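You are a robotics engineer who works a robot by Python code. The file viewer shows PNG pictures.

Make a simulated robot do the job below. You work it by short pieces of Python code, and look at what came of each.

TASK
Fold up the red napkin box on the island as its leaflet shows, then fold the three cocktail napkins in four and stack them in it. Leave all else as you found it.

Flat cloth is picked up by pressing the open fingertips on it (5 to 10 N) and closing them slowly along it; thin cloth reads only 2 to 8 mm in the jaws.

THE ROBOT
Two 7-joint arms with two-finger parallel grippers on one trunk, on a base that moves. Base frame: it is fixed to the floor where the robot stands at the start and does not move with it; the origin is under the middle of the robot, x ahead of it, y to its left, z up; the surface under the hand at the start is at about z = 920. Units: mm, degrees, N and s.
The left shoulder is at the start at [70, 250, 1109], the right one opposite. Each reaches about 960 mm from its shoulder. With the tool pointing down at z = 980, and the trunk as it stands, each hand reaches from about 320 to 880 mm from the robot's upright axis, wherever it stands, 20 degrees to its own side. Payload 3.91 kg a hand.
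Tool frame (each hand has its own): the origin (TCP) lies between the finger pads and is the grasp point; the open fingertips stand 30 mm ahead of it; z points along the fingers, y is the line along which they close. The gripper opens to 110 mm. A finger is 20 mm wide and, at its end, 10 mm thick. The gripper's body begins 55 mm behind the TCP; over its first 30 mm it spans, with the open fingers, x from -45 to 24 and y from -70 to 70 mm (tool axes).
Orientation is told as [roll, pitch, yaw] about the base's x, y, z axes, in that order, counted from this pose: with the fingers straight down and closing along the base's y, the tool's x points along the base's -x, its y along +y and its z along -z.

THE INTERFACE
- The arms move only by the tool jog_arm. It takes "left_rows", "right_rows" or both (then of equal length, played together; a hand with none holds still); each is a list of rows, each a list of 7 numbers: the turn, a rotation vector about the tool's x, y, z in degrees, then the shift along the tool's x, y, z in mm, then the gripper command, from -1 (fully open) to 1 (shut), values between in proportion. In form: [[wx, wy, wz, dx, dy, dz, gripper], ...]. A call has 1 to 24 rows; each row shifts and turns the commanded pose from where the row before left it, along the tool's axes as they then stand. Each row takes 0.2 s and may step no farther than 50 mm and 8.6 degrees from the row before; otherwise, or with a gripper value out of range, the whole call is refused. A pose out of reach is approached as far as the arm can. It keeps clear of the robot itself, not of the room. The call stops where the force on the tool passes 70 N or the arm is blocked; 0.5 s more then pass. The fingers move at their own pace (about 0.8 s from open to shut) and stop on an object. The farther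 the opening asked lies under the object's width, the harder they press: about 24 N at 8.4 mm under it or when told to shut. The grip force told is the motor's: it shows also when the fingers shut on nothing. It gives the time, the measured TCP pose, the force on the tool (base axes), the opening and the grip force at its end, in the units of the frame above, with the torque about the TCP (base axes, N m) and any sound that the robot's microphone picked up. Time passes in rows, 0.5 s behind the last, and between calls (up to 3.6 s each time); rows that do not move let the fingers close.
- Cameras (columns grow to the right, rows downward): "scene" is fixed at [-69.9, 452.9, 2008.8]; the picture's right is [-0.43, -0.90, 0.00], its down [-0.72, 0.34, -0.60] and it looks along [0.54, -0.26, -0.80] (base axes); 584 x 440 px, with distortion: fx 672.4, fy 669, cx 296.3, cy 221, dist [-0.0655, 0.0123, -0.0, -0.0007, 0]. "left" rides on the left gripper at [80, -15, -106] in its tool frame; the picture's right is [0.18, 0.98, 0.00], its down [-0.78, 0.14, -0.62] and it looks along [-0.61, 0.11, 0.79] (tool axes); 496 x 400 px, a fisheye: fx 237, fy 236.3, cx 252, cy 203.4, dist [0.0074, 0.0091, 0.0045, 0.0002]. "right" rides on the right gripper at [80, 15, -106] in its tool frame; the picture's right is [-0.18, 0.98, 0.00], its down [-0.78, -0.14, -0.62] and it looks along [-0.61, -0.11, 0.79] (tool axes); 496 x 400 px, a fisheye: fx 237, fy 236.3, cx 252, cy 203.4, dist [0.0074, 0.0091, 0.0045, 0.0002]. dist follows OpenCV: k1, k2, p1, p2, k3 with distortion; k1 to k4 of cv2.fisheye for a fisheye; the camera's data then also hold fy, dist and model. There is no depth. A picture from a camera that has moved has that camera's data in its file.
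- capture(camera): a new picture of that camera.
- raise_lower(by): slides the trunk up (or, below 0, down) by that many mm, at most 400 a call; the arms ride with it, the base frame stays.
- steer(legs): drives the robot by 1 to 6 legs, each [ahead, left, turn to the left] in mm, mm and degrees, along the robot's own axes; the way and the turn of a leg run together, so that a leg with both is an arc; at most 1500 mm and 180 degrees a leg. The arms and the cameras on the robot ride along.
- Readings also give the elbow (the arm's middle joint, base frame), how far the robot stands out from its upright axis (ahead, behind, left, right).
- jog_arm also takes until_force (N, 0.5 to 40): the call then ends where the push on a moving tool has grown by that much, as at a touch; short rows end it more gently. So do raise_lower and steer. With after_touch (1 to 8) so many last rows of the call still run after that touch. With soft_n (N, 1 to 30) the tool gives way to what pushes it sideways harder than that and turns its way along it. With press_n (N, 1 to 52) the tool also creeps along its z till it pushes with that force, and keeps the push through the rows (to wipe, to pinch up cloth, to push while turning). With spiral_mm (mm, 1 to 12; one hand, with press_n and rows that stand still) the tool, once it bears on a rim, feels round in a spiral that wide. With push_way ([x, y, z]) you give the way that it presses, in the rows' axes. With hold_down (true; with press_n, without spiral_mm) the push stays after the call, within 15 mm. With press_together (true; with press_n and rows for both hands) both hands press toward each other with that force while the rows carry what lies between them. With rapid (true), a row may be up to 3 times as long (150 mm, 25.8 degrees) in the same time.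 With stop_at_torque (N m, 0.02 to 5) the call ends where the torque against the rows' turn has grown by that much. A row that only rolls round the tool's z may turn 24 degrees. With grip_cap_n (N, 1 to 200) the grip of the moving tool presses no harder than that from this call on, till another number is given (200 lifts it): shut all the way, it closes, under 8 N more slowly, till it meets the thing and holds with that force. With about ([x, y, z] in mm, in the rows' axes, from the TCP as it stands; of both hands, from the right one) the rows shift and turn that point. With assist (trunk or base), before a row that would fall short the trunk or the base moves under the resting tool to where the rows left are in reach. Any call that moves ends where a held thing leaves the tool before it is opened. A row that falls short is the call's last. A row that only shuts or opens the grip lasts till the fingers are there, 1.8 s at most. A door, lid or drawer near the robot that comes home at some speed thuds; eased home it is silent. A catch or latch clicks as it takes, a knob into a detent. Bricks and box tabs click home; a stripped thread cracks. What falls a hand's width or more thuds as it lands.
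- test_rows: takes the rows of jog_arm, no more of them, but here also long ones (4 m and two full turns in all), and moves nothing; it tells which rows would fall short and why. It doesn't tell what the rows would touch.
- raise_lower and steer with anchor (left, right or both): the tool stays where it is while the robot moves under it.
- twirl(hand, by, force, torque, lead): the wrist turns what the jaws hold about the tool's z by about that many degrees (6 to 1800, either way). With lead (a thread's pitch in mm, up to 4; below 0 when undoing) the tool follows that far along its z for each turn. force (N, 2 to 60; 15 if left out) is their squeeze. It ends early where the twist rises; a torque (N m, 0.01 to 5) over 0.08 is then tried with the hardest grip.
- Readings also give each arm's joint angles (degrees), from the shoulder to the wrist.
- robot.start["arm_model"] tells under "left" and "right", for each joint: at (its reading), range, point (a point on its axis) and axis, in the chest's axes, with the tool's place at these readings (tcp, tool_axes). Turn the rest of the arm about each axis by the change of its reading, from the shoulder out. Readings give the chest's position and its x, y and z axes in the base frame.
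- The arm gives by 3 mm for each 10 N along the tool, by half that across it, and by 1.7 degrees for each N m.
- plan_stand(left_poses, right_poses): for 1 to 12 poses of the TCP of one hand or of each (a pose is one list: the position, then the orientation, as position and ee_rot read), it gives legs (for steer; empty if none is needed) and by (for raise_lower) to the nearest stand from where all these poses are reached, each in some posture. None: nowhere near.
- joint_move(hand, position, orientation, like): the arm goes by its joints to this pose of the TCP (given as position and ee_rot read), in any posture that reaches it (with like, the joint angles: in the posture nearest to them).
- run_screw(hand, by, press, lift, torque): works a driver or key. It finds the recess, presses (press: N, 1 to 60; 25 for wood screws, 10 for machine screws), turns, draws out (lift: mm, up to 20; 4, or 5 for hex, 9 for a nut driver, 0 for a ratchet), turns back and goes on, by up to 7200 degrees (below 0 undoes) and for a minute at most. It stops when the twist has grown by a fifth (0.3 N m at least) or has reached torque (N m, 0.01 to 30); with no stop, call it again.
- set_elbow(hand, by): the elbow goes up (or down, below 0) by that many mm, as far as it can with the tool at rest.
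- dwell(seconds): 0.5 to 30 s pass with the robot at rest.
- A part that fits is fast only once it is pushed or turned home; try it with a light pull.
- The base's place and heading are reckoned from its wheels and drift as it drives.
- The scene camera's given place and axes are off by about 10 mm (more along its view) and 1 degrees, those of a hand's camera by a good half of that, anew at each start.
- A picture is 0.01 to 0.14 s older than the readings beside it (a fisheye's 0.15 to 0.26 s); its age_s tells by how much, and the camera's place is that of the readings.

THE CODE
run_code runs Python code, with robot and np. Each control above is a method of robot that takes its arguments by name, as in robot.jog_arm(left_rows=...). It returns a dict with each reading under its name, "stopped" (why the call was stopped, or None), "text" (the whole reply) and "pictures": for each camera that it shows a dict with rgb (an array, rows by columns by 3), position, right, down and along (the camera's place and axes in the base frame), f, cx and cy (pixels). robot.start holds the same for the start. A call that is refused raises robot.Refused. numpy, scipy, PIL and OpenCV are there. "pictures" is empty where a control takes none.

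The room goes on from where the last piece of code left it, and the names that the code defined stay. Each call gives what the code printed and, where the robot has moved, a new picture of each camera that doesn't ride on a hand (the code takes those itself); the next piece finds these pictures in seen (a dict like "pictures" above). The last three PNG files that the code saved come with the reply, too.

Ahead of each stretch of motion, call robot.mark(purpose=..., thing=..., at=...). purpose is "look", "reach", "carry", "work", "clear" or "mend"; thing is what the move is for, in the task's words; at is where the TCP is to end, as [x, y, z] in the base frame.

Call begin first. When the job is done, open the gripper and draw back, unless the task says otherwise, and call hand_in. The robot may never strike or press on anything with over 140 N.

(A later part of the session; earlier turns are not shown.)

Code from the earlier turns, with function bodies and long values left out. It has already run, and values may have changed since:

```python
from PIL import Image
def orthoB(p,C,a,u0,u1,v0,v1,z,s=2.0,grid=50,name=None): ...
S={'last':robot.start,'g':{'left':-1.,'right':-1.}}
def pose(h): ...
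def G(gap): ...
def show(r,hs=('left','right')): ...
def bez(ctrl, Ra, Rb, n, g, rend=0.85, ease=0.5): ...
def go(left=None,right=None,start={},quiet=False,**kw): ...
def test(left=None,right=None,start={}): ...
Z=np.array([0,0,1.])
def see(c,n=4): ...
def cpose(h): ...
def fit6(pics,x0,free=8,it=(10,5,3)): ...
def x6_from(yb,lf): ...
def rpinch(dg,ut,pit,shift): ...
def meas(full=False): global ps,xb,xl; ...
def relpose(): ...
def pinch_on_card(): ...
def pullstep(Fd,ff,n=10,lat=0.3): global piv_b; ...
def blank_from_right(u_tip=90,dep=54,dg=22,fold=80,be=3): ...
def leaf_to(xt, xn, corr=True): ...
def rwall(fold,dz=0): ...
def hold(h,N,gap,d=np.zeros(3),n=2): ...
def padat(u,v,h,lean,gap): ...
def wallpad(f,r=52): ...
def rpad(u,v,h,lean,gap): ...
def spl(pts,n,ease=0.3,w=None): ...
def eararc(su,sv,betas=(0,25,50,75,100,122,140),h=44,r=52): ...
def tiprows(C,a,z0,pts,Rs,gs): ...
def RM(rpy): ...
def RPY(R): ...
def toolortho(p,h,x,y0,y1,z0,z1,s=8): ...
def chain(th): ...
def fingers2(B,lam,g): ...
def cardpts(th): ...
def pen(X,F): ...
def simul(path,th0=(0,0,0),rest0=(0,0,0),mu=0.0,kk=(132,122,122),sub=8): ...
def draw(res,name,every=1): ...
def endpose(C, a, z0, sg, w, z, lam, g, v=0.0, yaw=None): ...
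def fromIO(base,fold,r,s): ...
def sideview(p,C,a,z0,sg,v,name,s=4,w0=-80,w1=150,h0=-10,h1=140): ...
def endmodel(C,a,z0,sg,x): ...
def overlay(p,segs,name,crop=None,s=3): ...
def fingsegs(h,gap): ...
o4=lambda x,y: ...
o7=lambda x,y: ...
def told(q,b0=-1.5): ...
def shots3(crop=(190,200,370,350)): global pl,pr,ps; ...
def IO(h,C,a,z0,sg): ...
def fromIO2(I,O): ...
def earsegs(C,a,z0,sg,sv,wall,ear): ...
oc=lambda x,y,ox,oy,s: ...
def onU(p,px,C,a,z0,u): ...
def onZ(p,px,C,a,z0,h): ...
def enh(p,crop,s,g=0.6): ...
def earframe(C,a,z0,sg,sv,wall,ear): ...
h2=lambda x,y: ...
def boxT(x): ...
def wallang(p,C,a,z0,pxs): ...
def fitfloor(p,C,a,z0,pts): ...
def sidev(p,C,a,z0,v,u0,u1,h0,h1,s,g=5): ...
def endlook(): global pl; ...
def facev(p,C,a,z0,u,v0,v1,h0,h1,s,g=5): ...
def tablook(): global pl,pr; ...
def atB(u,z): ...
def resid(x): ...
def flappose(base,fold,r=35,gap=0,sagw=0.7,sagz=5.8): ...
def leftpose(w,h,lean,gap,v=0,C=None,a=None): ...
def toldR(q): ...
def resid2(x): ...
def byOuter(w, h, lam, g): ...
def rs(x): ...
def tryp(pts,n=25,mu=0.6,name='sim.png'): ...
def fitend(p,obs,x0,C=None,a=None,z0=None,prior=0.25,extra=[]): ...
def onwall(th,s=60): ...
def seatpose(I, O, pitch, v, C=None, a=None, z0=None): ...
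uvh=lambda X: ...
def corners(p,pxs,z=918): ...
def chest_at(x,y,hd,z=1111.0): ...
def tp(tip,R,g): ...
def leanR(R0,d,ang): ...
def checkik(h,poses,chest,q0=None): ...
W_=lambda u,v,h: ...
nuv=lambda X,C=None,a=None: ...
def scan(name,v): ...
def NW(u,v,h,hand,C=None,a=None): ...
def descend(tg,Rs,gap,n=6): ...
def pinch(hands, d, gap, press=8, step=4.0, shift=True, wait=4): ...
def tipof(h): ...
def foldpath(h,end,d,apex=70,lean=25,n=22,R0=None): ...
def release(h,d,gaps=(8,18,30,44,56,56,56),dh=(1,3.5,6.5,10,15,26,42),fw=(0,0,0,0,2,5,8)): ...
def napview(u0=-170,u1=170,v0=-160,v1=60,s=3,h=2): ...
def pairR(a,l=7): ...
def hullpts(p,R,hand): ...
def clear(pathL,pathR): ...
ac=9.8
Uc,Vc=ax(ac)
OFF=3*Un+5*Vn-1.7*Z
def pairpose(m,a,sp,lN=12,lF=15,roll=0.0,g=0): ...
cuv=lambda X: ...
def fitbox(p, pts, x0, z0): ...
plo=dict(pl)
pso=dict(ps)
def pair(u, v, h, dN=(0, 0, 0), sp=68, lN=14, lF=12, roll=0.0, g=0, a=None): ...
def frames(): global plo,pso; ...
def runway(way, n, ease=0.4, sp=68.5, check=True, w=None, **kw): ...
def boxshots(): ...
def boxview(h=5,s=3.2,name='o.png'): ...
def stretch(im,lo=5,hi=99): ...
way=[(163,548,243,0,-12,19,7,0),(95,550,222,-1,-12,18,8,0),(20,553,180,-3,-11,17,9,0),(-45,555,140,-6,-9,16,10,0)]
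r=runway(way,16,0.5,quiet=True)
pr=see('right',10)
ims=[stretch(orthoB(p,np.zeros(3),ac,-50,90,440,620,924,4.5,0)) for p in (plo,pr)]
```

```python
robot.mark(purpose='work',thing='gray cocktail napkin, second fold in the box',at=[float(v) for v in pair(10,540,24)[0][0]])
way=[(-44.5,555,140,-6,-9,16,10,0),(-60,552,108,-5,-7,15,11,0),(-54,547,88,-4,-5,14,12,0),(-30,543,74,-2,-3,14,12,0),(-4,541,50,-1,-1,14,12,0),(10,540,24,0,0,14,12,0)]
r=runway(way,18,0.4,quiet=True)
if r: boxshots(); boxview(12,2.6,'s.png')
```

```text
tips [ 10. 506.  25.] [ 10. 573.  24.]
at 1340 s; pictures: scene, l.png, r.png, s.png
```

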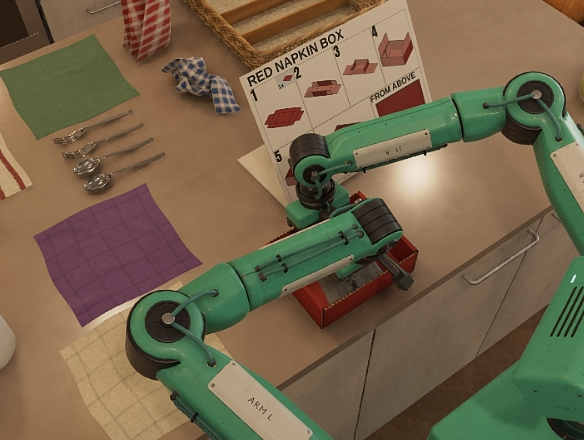

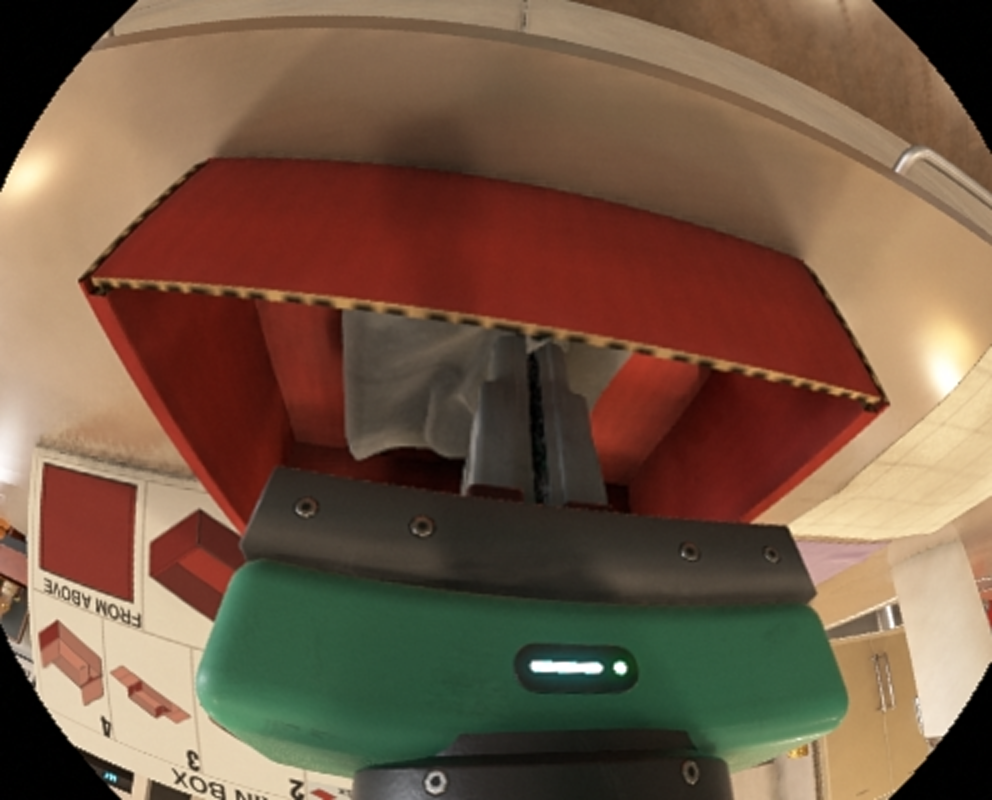

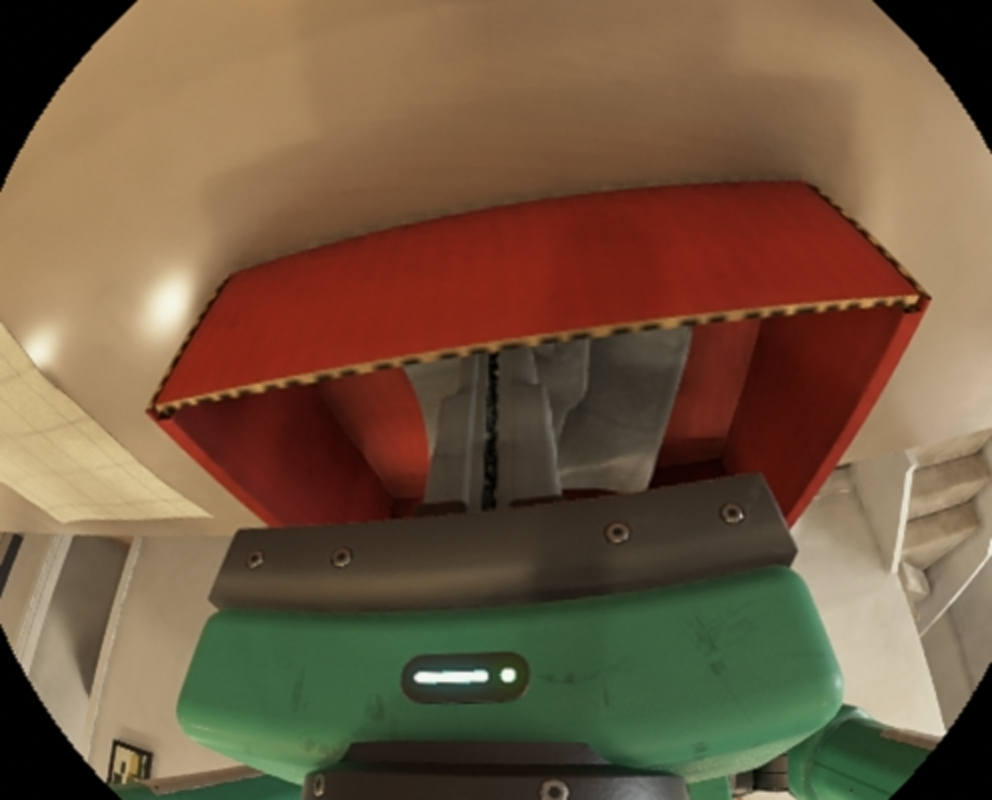

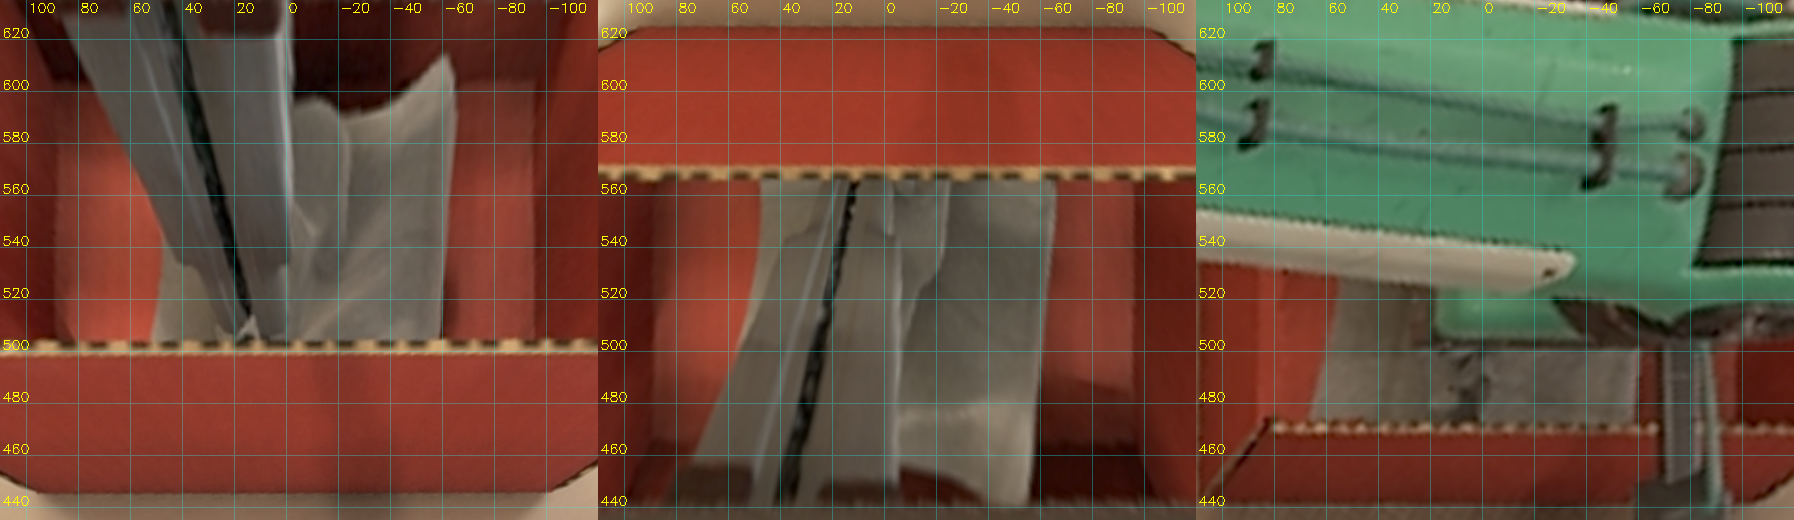

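```python
def spread(hands,d,gaps=(8,14,20,26,31),press=3.5,wait=5):
    # d: way in which the outer finger goes; the inner finger stays
    a={}
    for h in hands:
        p,R=pose(h); g0=S['last'][h+'_finger_gap']; rows=[[0,0,0,0,0,0,1.0]]*wait
        for g in gaps:
            s=R.T@(np.array(d)*(g-g0)/2); g0=g; rows.append([0,0,0,*[float(x) for x in s],G(g)])
        a[h+'_rows']=rows; S['g'][h]=G(gaps[-1])
    r=robot.jog_arm(**a,press_n=press); S['last']=r; show(r); return r
prs=[pair(10+du,540,h,(0,0,0),68,14,12) for du,h in ((0.5,20),(1,15),(1,12))]
r=go(left=[a for a,b in prs],right=[b for a,b in prs],quiet=True)
r=spread(['left','right'],Uc)
print('tips',np.round(cuv(tipof('left')-OFF)),np.round(cuv(tipof('right'))))
boxshots(); boxview(10,2.6,'s.png')
```

```text
t 1343.6 stopped: None
  left p [491.6, 114.4, 955.4] rpy [-0.4, -13.9, 9.6] F [0.0, -0.7, -0.1] M [0.0, -0.03, 0.03] gap 30.7 gf 0.6 
     q [103.6, 21.5, -99.7, 114.4, 85.4, -80.7, 92.9] elb [364.9, 465.0, 1199.0]
  right p [566.2, 123.4, 955.8] rpy [0.4, -11.9, -170.2] F [0.6, -0.6, 1.9] M [0.02, 0.03, -0.03] gap 31.2 gf 0.1 
     q [108.8, 11.6, -112.1, 83.5, -58.3, 80.3, 63.5] elb [492.9, -213.0, 1232.9]
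   left joints allow a turn about the tool's z of: [170.0, -80.0] | right joints allow a turn about the tool's z of: [130.0, -170.0] | stops so far: 4, the hardest at 116 N
tips [ 26. 506.   9.] [ 25. 573.   7.]
at 1344 s; pictures: scene, l.png, r.png, s.png
```

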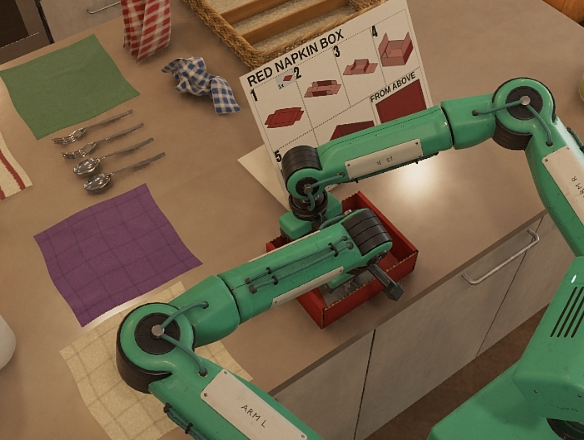

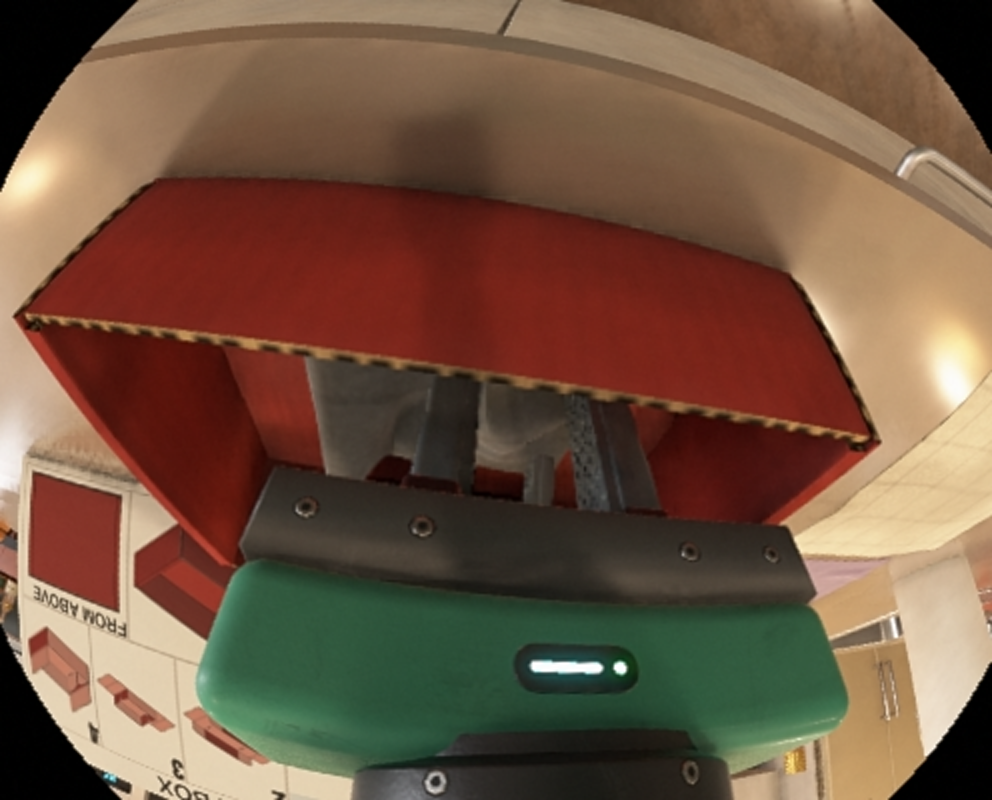

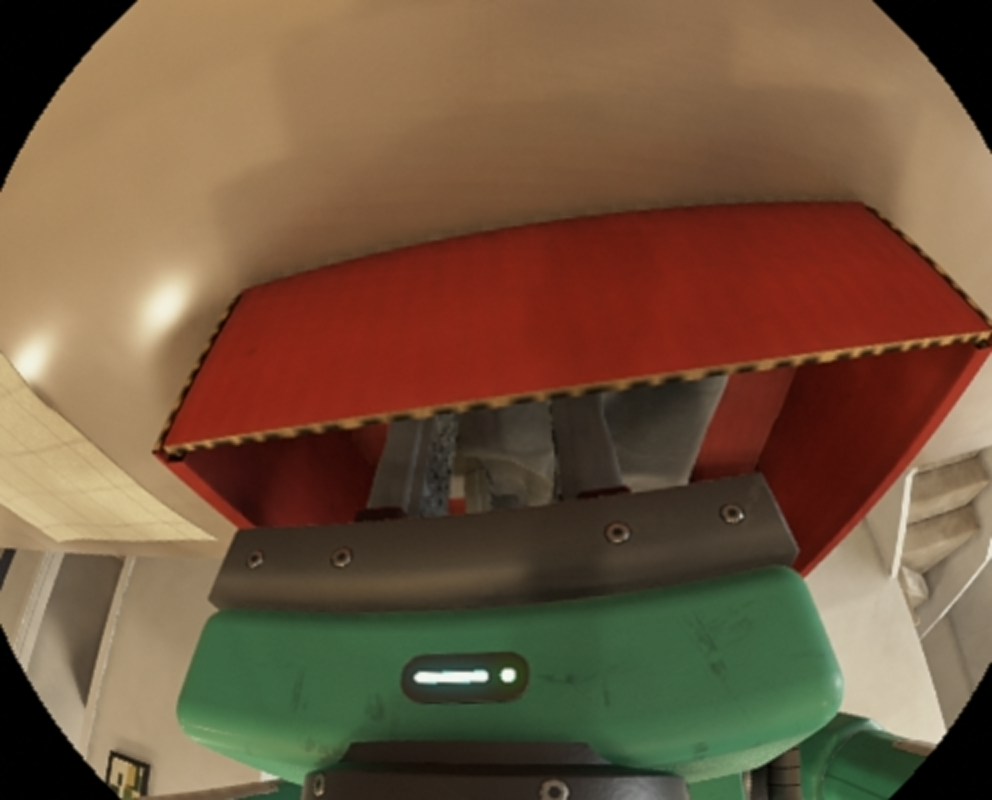

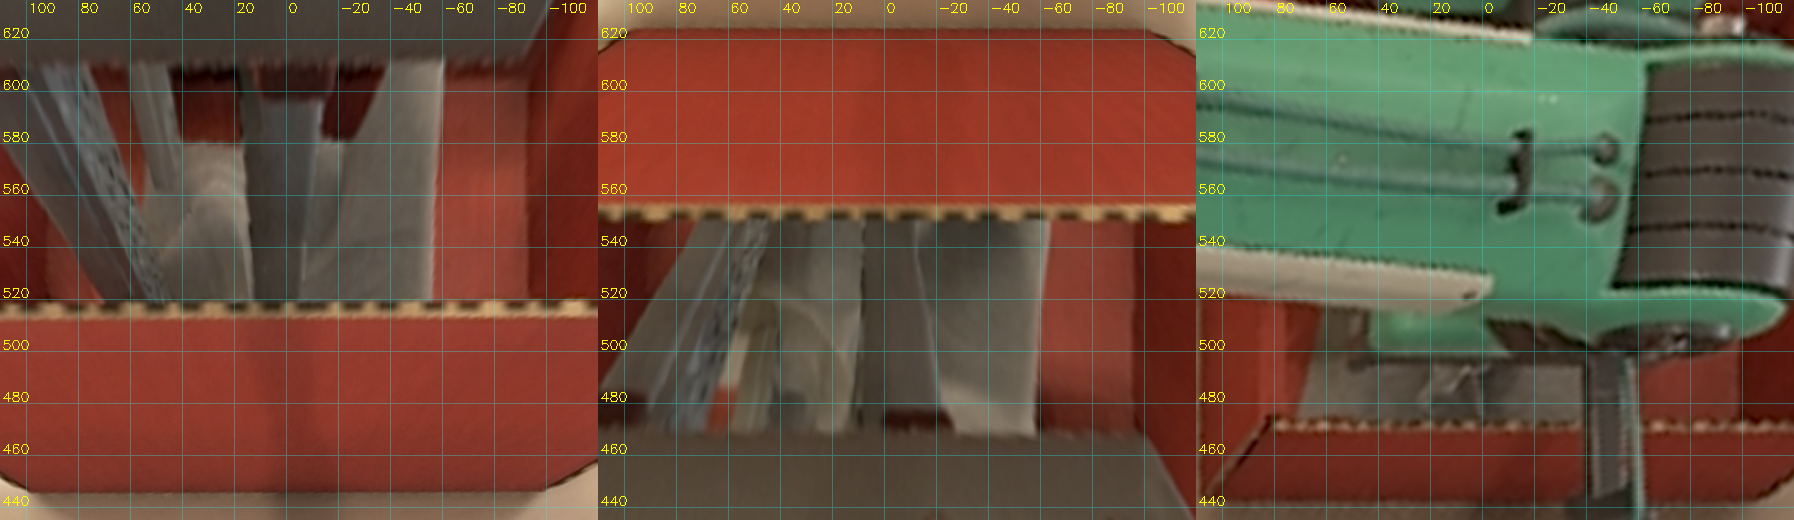

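```python
prs=[pair(26,540,h,(0,0,0),s_,lN,lF,g=31) for h,s_,lN,lF in ((12,68,14,12),(24,68,14,12),(45,72,13,11),(72,80,10,9),(98,92,7,6),(116,102,4,4),(122,106,3,3))]
robot.mark(purpose='clear',thing='gray cocktail napkin',at=[float(v) for v in prs[-1][0][0]])
print(clear([a for a,b in prs],[b for a,b in prs]))
r=go(left=[a for a,b in prs],right=[b for a,b in prs],quiet=True)
boxshots(); boxview(12,2.6,'s.png')
```

```text
[13, 13, 14, 14, 16, 19, 20]
at 1346 s; pictures: scene, l.png, r.png, s.png
```

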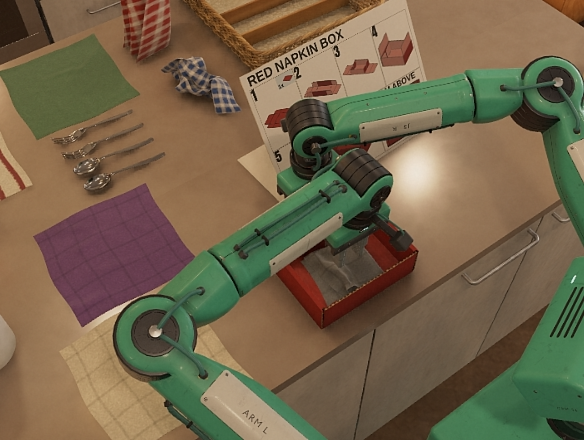

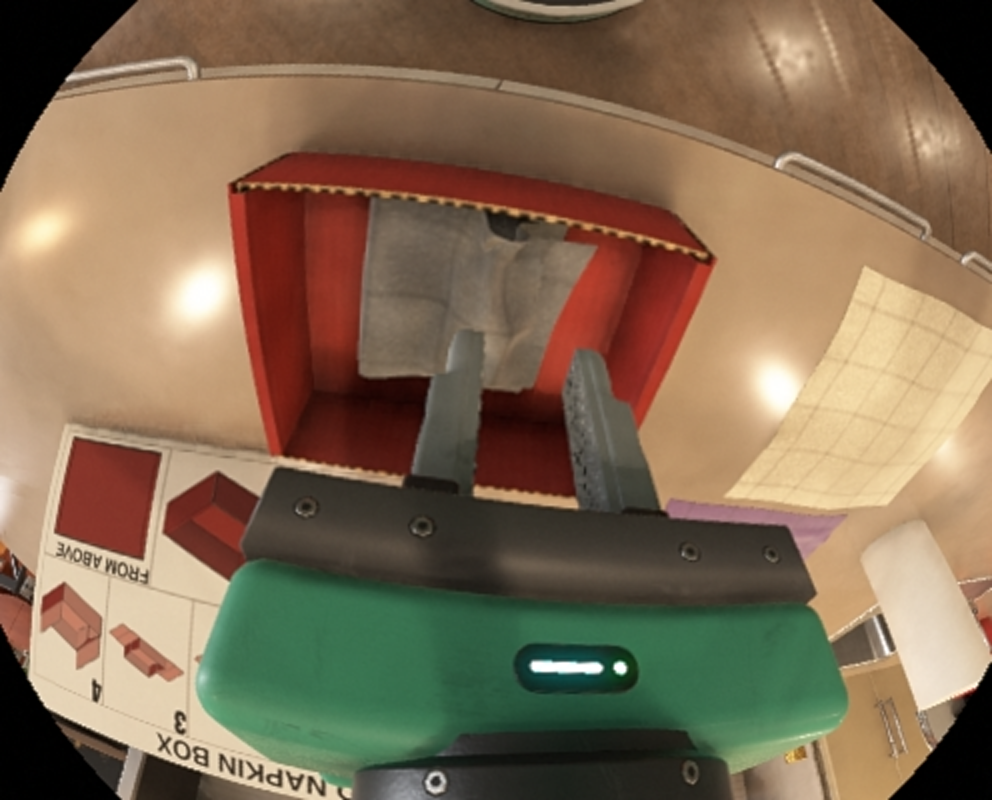

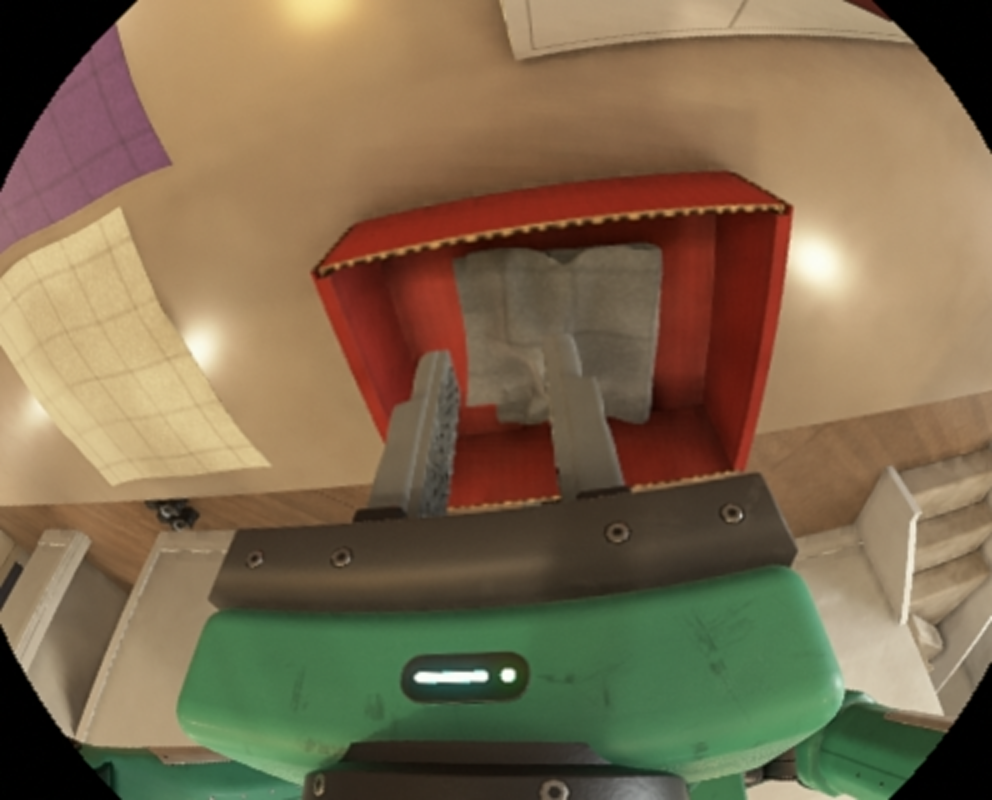

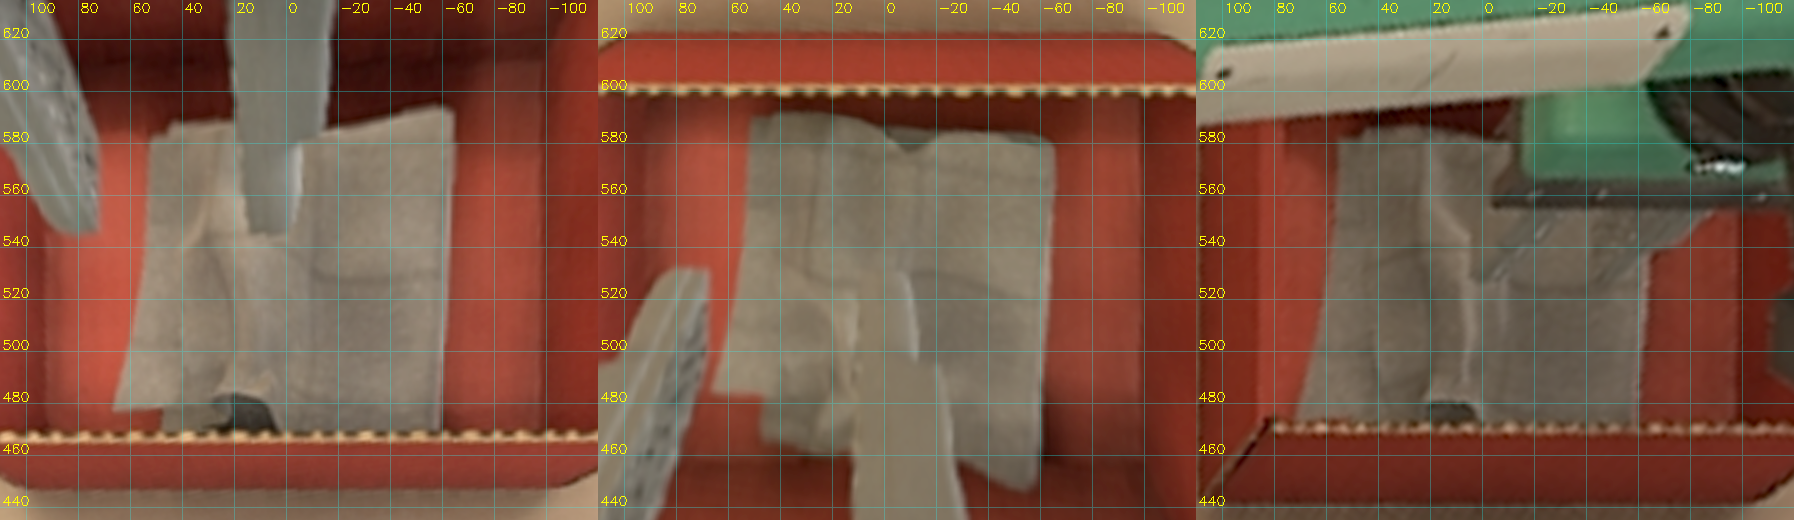

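```python
pl=see('left',10); pr=see('right',10); ps=see('scene',10); frames()
Image.fromarray(np.hstack([enh(pl,(170,90,310,205),6,0.6),enh(pr,(215,110,340,225),6,0.6)])).save('o.png')
Image.fromarray(enh(ps,(295,230,395,310),10,0.6)).save('o2.png')
```

```text
at 1346 s; pictures: o.png, o2.png
```

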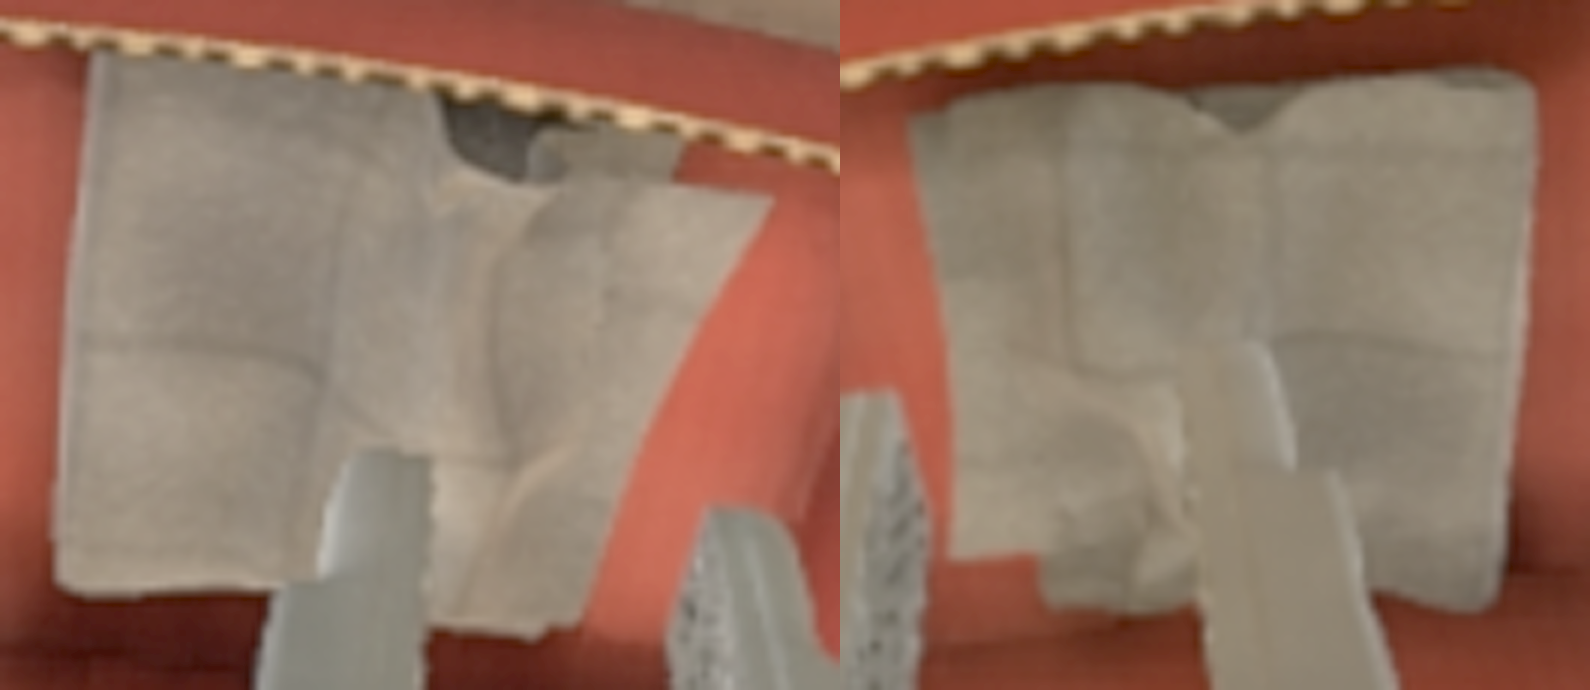

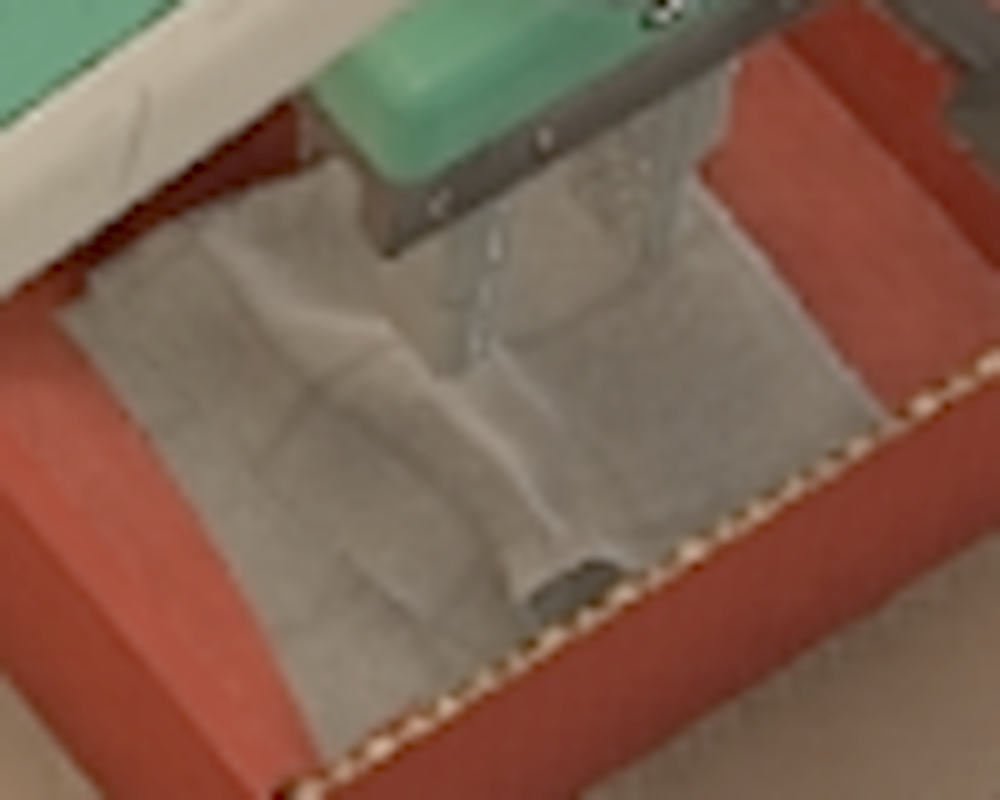

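```python
ims=[orthoB(p,np.zeros(3),ac,120,720,400,1020,919,1.0,50) for p in (plo,pr,pso)]
Image.fromarray(np.hstack(ims)).save('o.png')
Image.fromarray(enh(pl,(410,240,496,380),6,0.8)).save('o2.png')
```

```text
at 1346 s; pictures: o.png, o2.png
```

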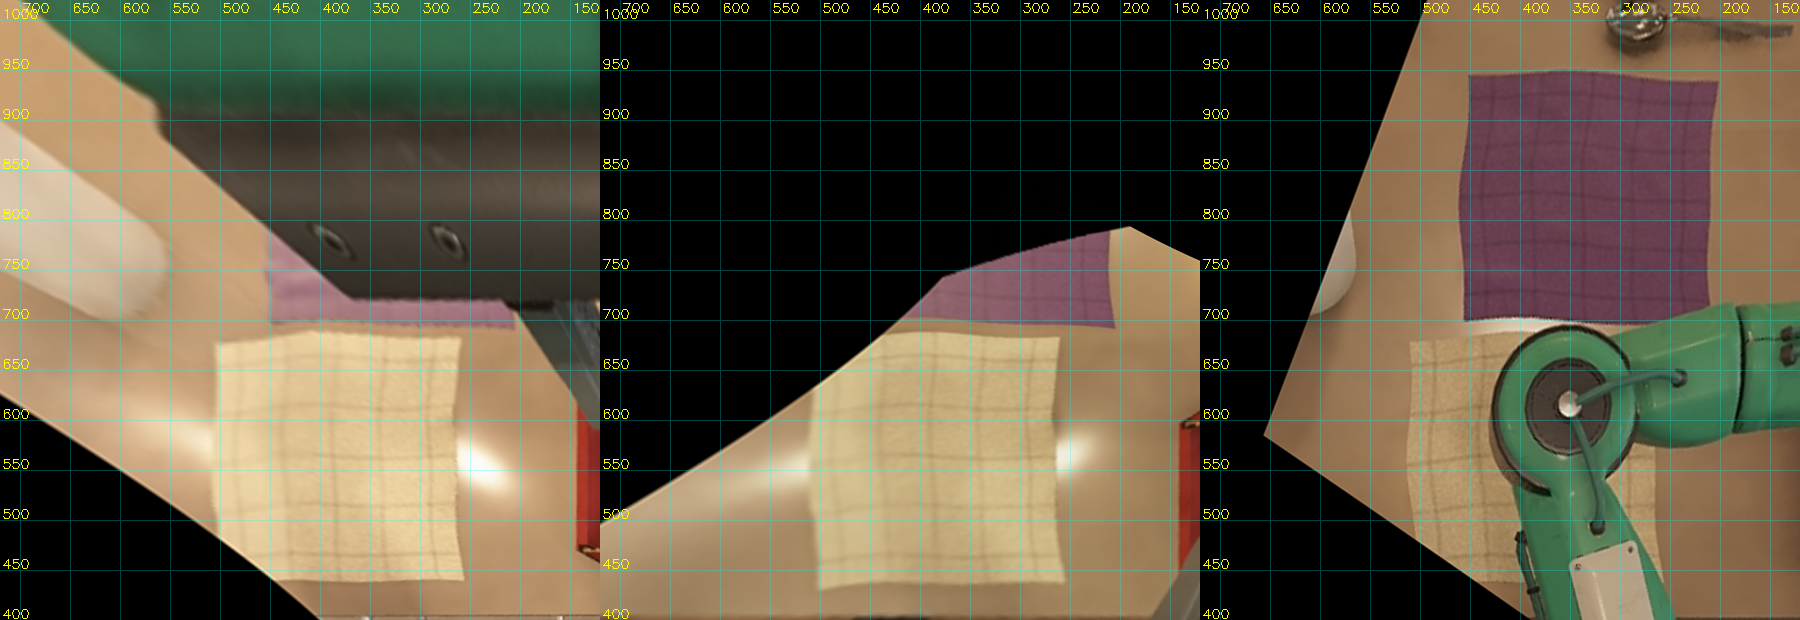

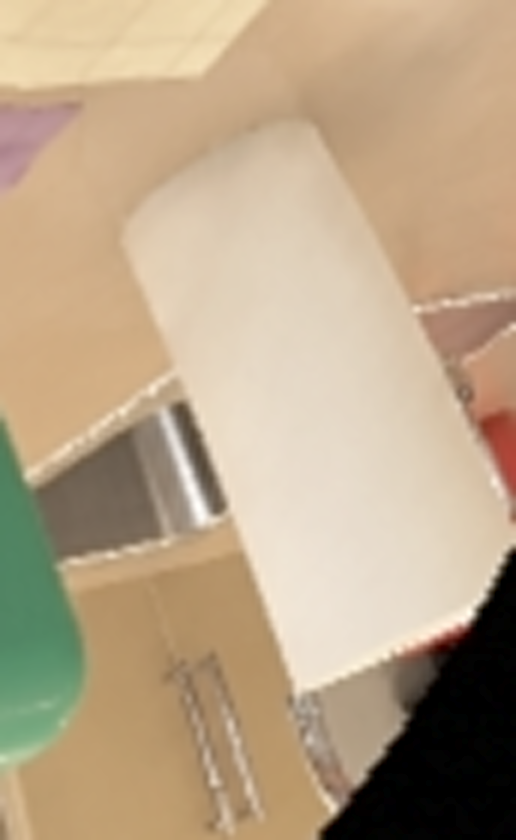

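```python
def CW(u,v,h,hand): return u*Uc+v*Vc+Z*(919+h)+(OFF if hand=='left' else 0)
RV=RM([0,0,ac]); RS=RM([0,0,ac-90])
pL,RL=pose('left'); pR,RR=pose('right'); e=tp(CW(14,492,13,'left'),RV,24)[0]
pathL=bez([pL,e+Z*60,e],RL,RV,12,G(24),rend=0.5,ease=0.8)
pathR=bez([pR,CW(60,650,158,'right'),CW(115,655,150,'right')],RR,RS,12,G(30),rend=1.0)
print(clear(pathL,pathR)); test(left=pathL,right=pathR)
robot.mark(purpose='mend',thing='gray cocktail napkin, ruck at the near corner',at=[float(v) for v in e])
r=go(left=pathL,right=pathR,quiet=True)
p,R=pose('left'); rows=[[0,0,0,0,0,0,G(24)]]*6; g0=24
for g in (28,32,36,40):
    s=R.T@(Uc*(g-g0)/2); g0=g; rows.append([0,0,0,*[float(x) for x in s],G(g)])
r=robot.jog_arm(left_rows=rows,press_n=5); S['last']=r; show(r,('left',)); print(np.round(cuv(tipof('left')-OFF),1))
p,R=cpose('left'); q=pose('left')[0]
r=go(left=[(q+Z*z,RV,G(40)) for z in (3,14,36,66,92,108)],start={'left':(p,R)},quiet=True)
boxshots(); boxview(12,2.6,'r.png'); Image.fromarray(enh(ps,(295,230,395,310),10,0.6)).save('s.png')
```

```text
[17, 17, 16, 19, 21, 24, 30, 34, 42, 44, 44, 44]
every row is in reach
t 1351.1 stopped: None
  left p [486.1, 107.7, 953.7] rpy [-0.4, -0.3, 9.9] F [0.9, -2.1, 3.9] M [0.01, 0.04, 0.01] gap 39.7 gf 0.0 
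     q [100.7, 20.6, -96.8, 107.7, 98.1, -83.7, 85.9] elb [372.1, 459.8, 1180.8]
   left joints allow a turn about the tool's z of: [250.0, -90.0] | stops so far: 4, the hardest at 116 N
[ 20.3 492.4   6.4]
at 1353 s; pictures: scene, l.png, r.png, s.png
```

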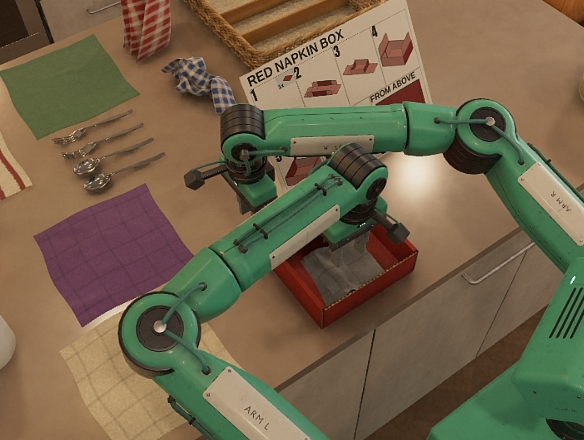

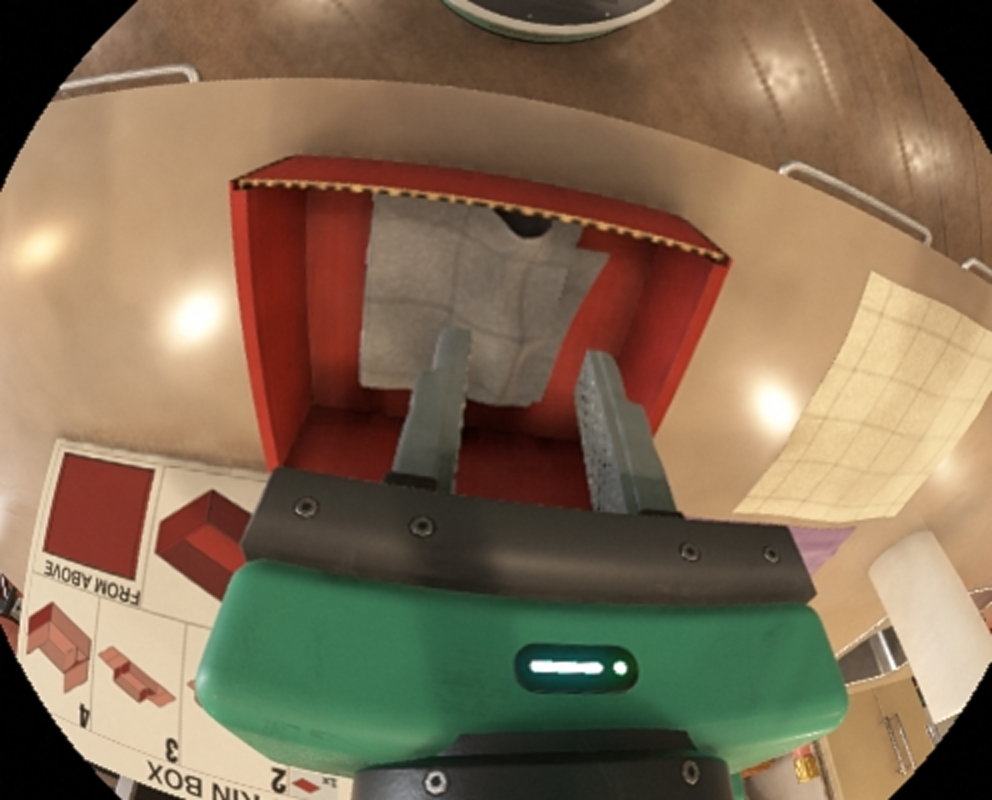

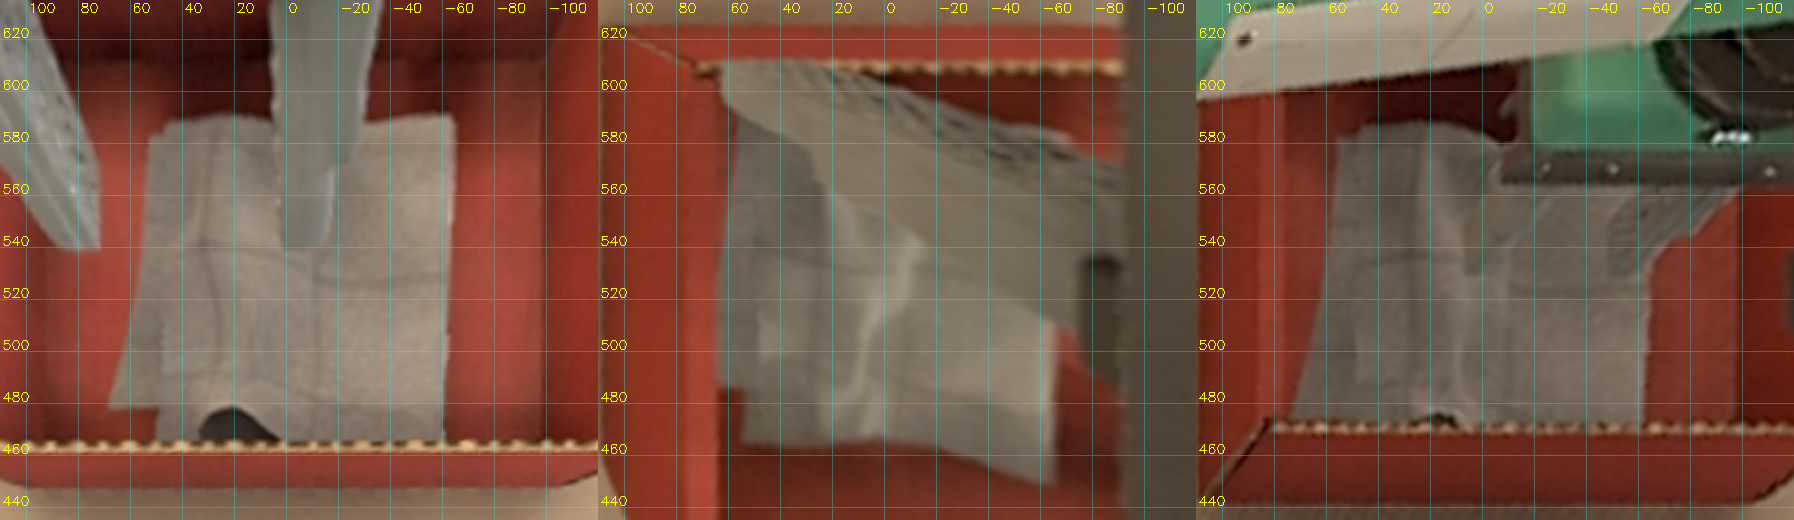

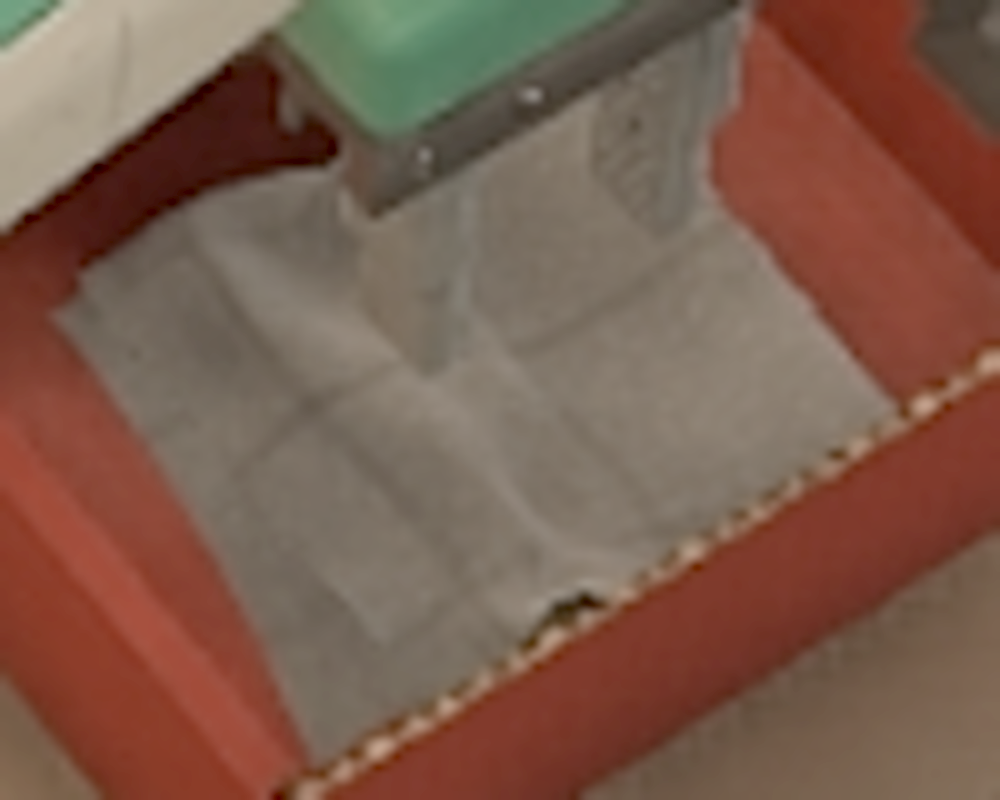

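```python
robot.mark(purpose='reach',thing='cream cocktail napkin, far corners',at=[float(v) for v in CW(494,652,70,'left')])
r=robot.steer(legs=[[8,153,0]]); S['last']=r; print(r['robot x, y, heading'],r['stopped'])
print('tips',np.round(cuv(tipof('left')-OFF)),np.round(cuv(tipof('right'))))
pl=see('left',3); pr=see('right',3); frames()
ims=[orthoB(p,np.zeros(3),ac,150,700,400,850,919,1.4,50) for p in (plo,pr)]
Image.fromarray(np.hstack(ims)).save('o.png')
```

```text
[-21.6, 167.3, 10.0] None
tips [176. 500. 114.] [271. 662. 120.]
at 1355 s; pictures: scene, o.png
```

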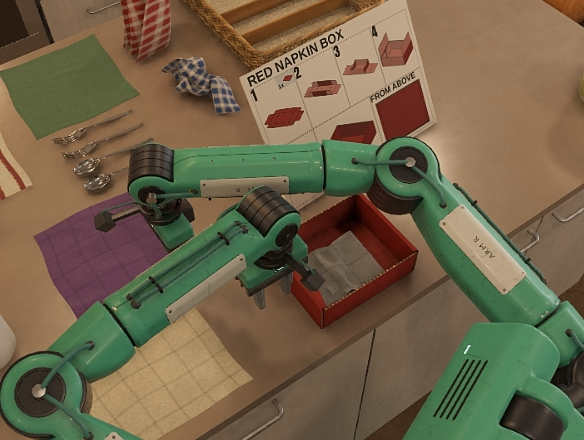

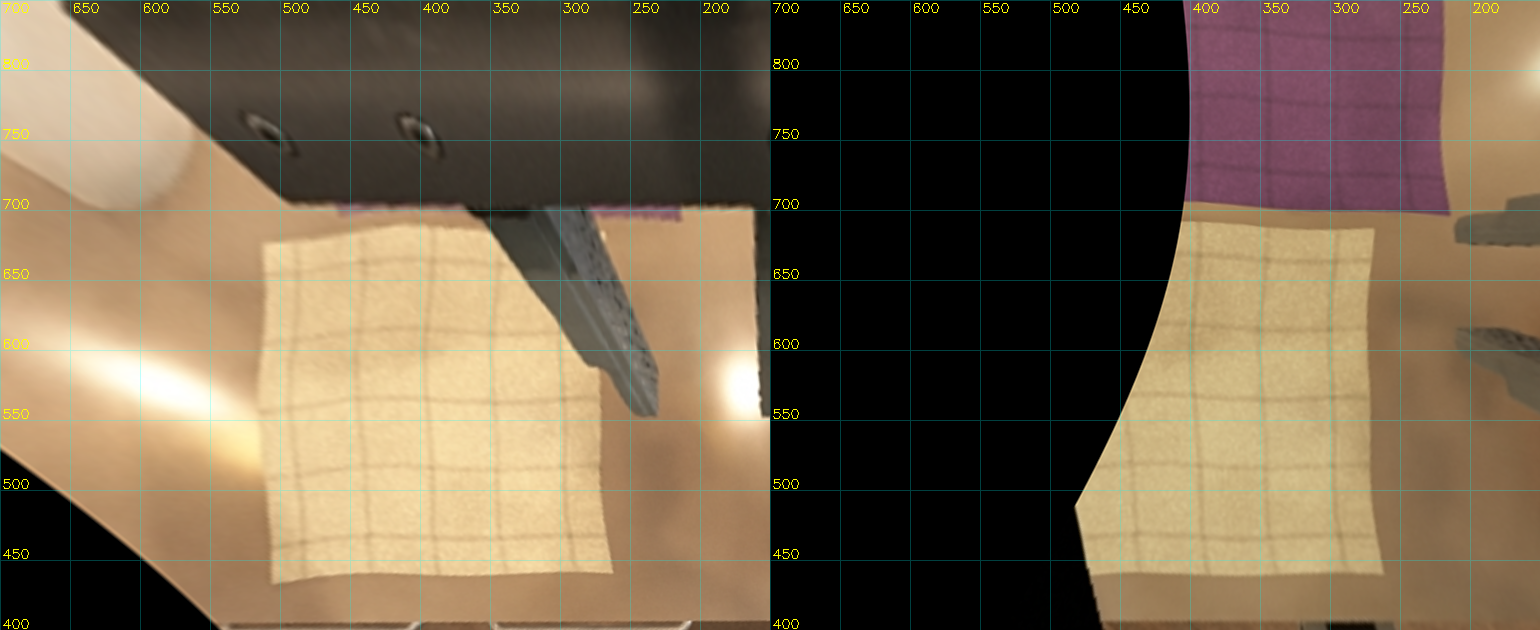

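```python
pL,RL=pose('left'); pR,RR=pose('right')
eL=CW(504,652,65,'left'); eR=CW(278,661,65,'right')
pathL=bez([pL,CW(400,560,144,'left'),eL+Z*45,eL],RL,RS,16,G(30),rend=0.7)
pathR=bez([pR,eR+Z*45,eR],RR,RS,16,G(30))
roll_c=617*Uc+753*Vc
def rollclear(path,hand='left'):
    out=[]
    for p,R,g in path:
        P=hullpts(p,R,hand); P=P[P[:,2]<919+245]; out.append(int(np.linalg.norm((P-roll_c-(OFF if hand=='left' else 0))[:,:2],axis=1).min()-53) if len(P) else 999)
    return out
print(clear(pathL,pathR),rollclear(pathL)); test(left=pathL,right=pathR)
r=go(left=pathL,right=pathR)
pl=see('left',4); pr=see('right',4); frames()
ims=[orthoB(plo,np.zeros(3),ac,440,640,600,760,919.5,3.5,20),orthoB(pr,np.zeros(3),ac,200,400,600,760,919.5,3.5,20)]
Image.fromarray(np.hstack(ims)).save('o.png')
```

```text
[41, 28, 16, 7, 5, 2, 1, 5, 6, 9, 15, 35, 52, 67, 77, 79] [368, 350, 331, 309, 281, 252, 223, 195, 168, 144, 111, 87, 68, 54, 32, 28]
every row is in reach
t 1358.9 stopped: None
  left p [561.3, 609.3, 983.0] rpy [-0.1, -0.1, -80.4] F [0.4, -0.5, -0.7] M [0.07, 0.05, 0.0] gap 29.8 gf 0.1 
     q [95.0, 49.6, -87.7, 87.4, 92.9, -96.1, -52.4] elb [222.1, 761.9, 1136.2]
  right p [604.8, 384.6, 983.9] rpy [-0.1, -0.1, -80.0] F [0.3, 0.1, 0.4] M [-0.01, 0.04, -0.02] gap 31.4 gf 0.0 
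     q [103.0, -2.1, -101.2, 62.1, -73.2, 85.9, -27.6] elb [469.9, 35.9, 1197.0]
   left joints allow a turn about the tool's z of: [120.0, -220.0] | right joints allow a turn about the tool's z of: [220.0, -140.0] | stops so far: 4, the hardest at 116 N
at 1359 s; pictures: scene, o.png
```

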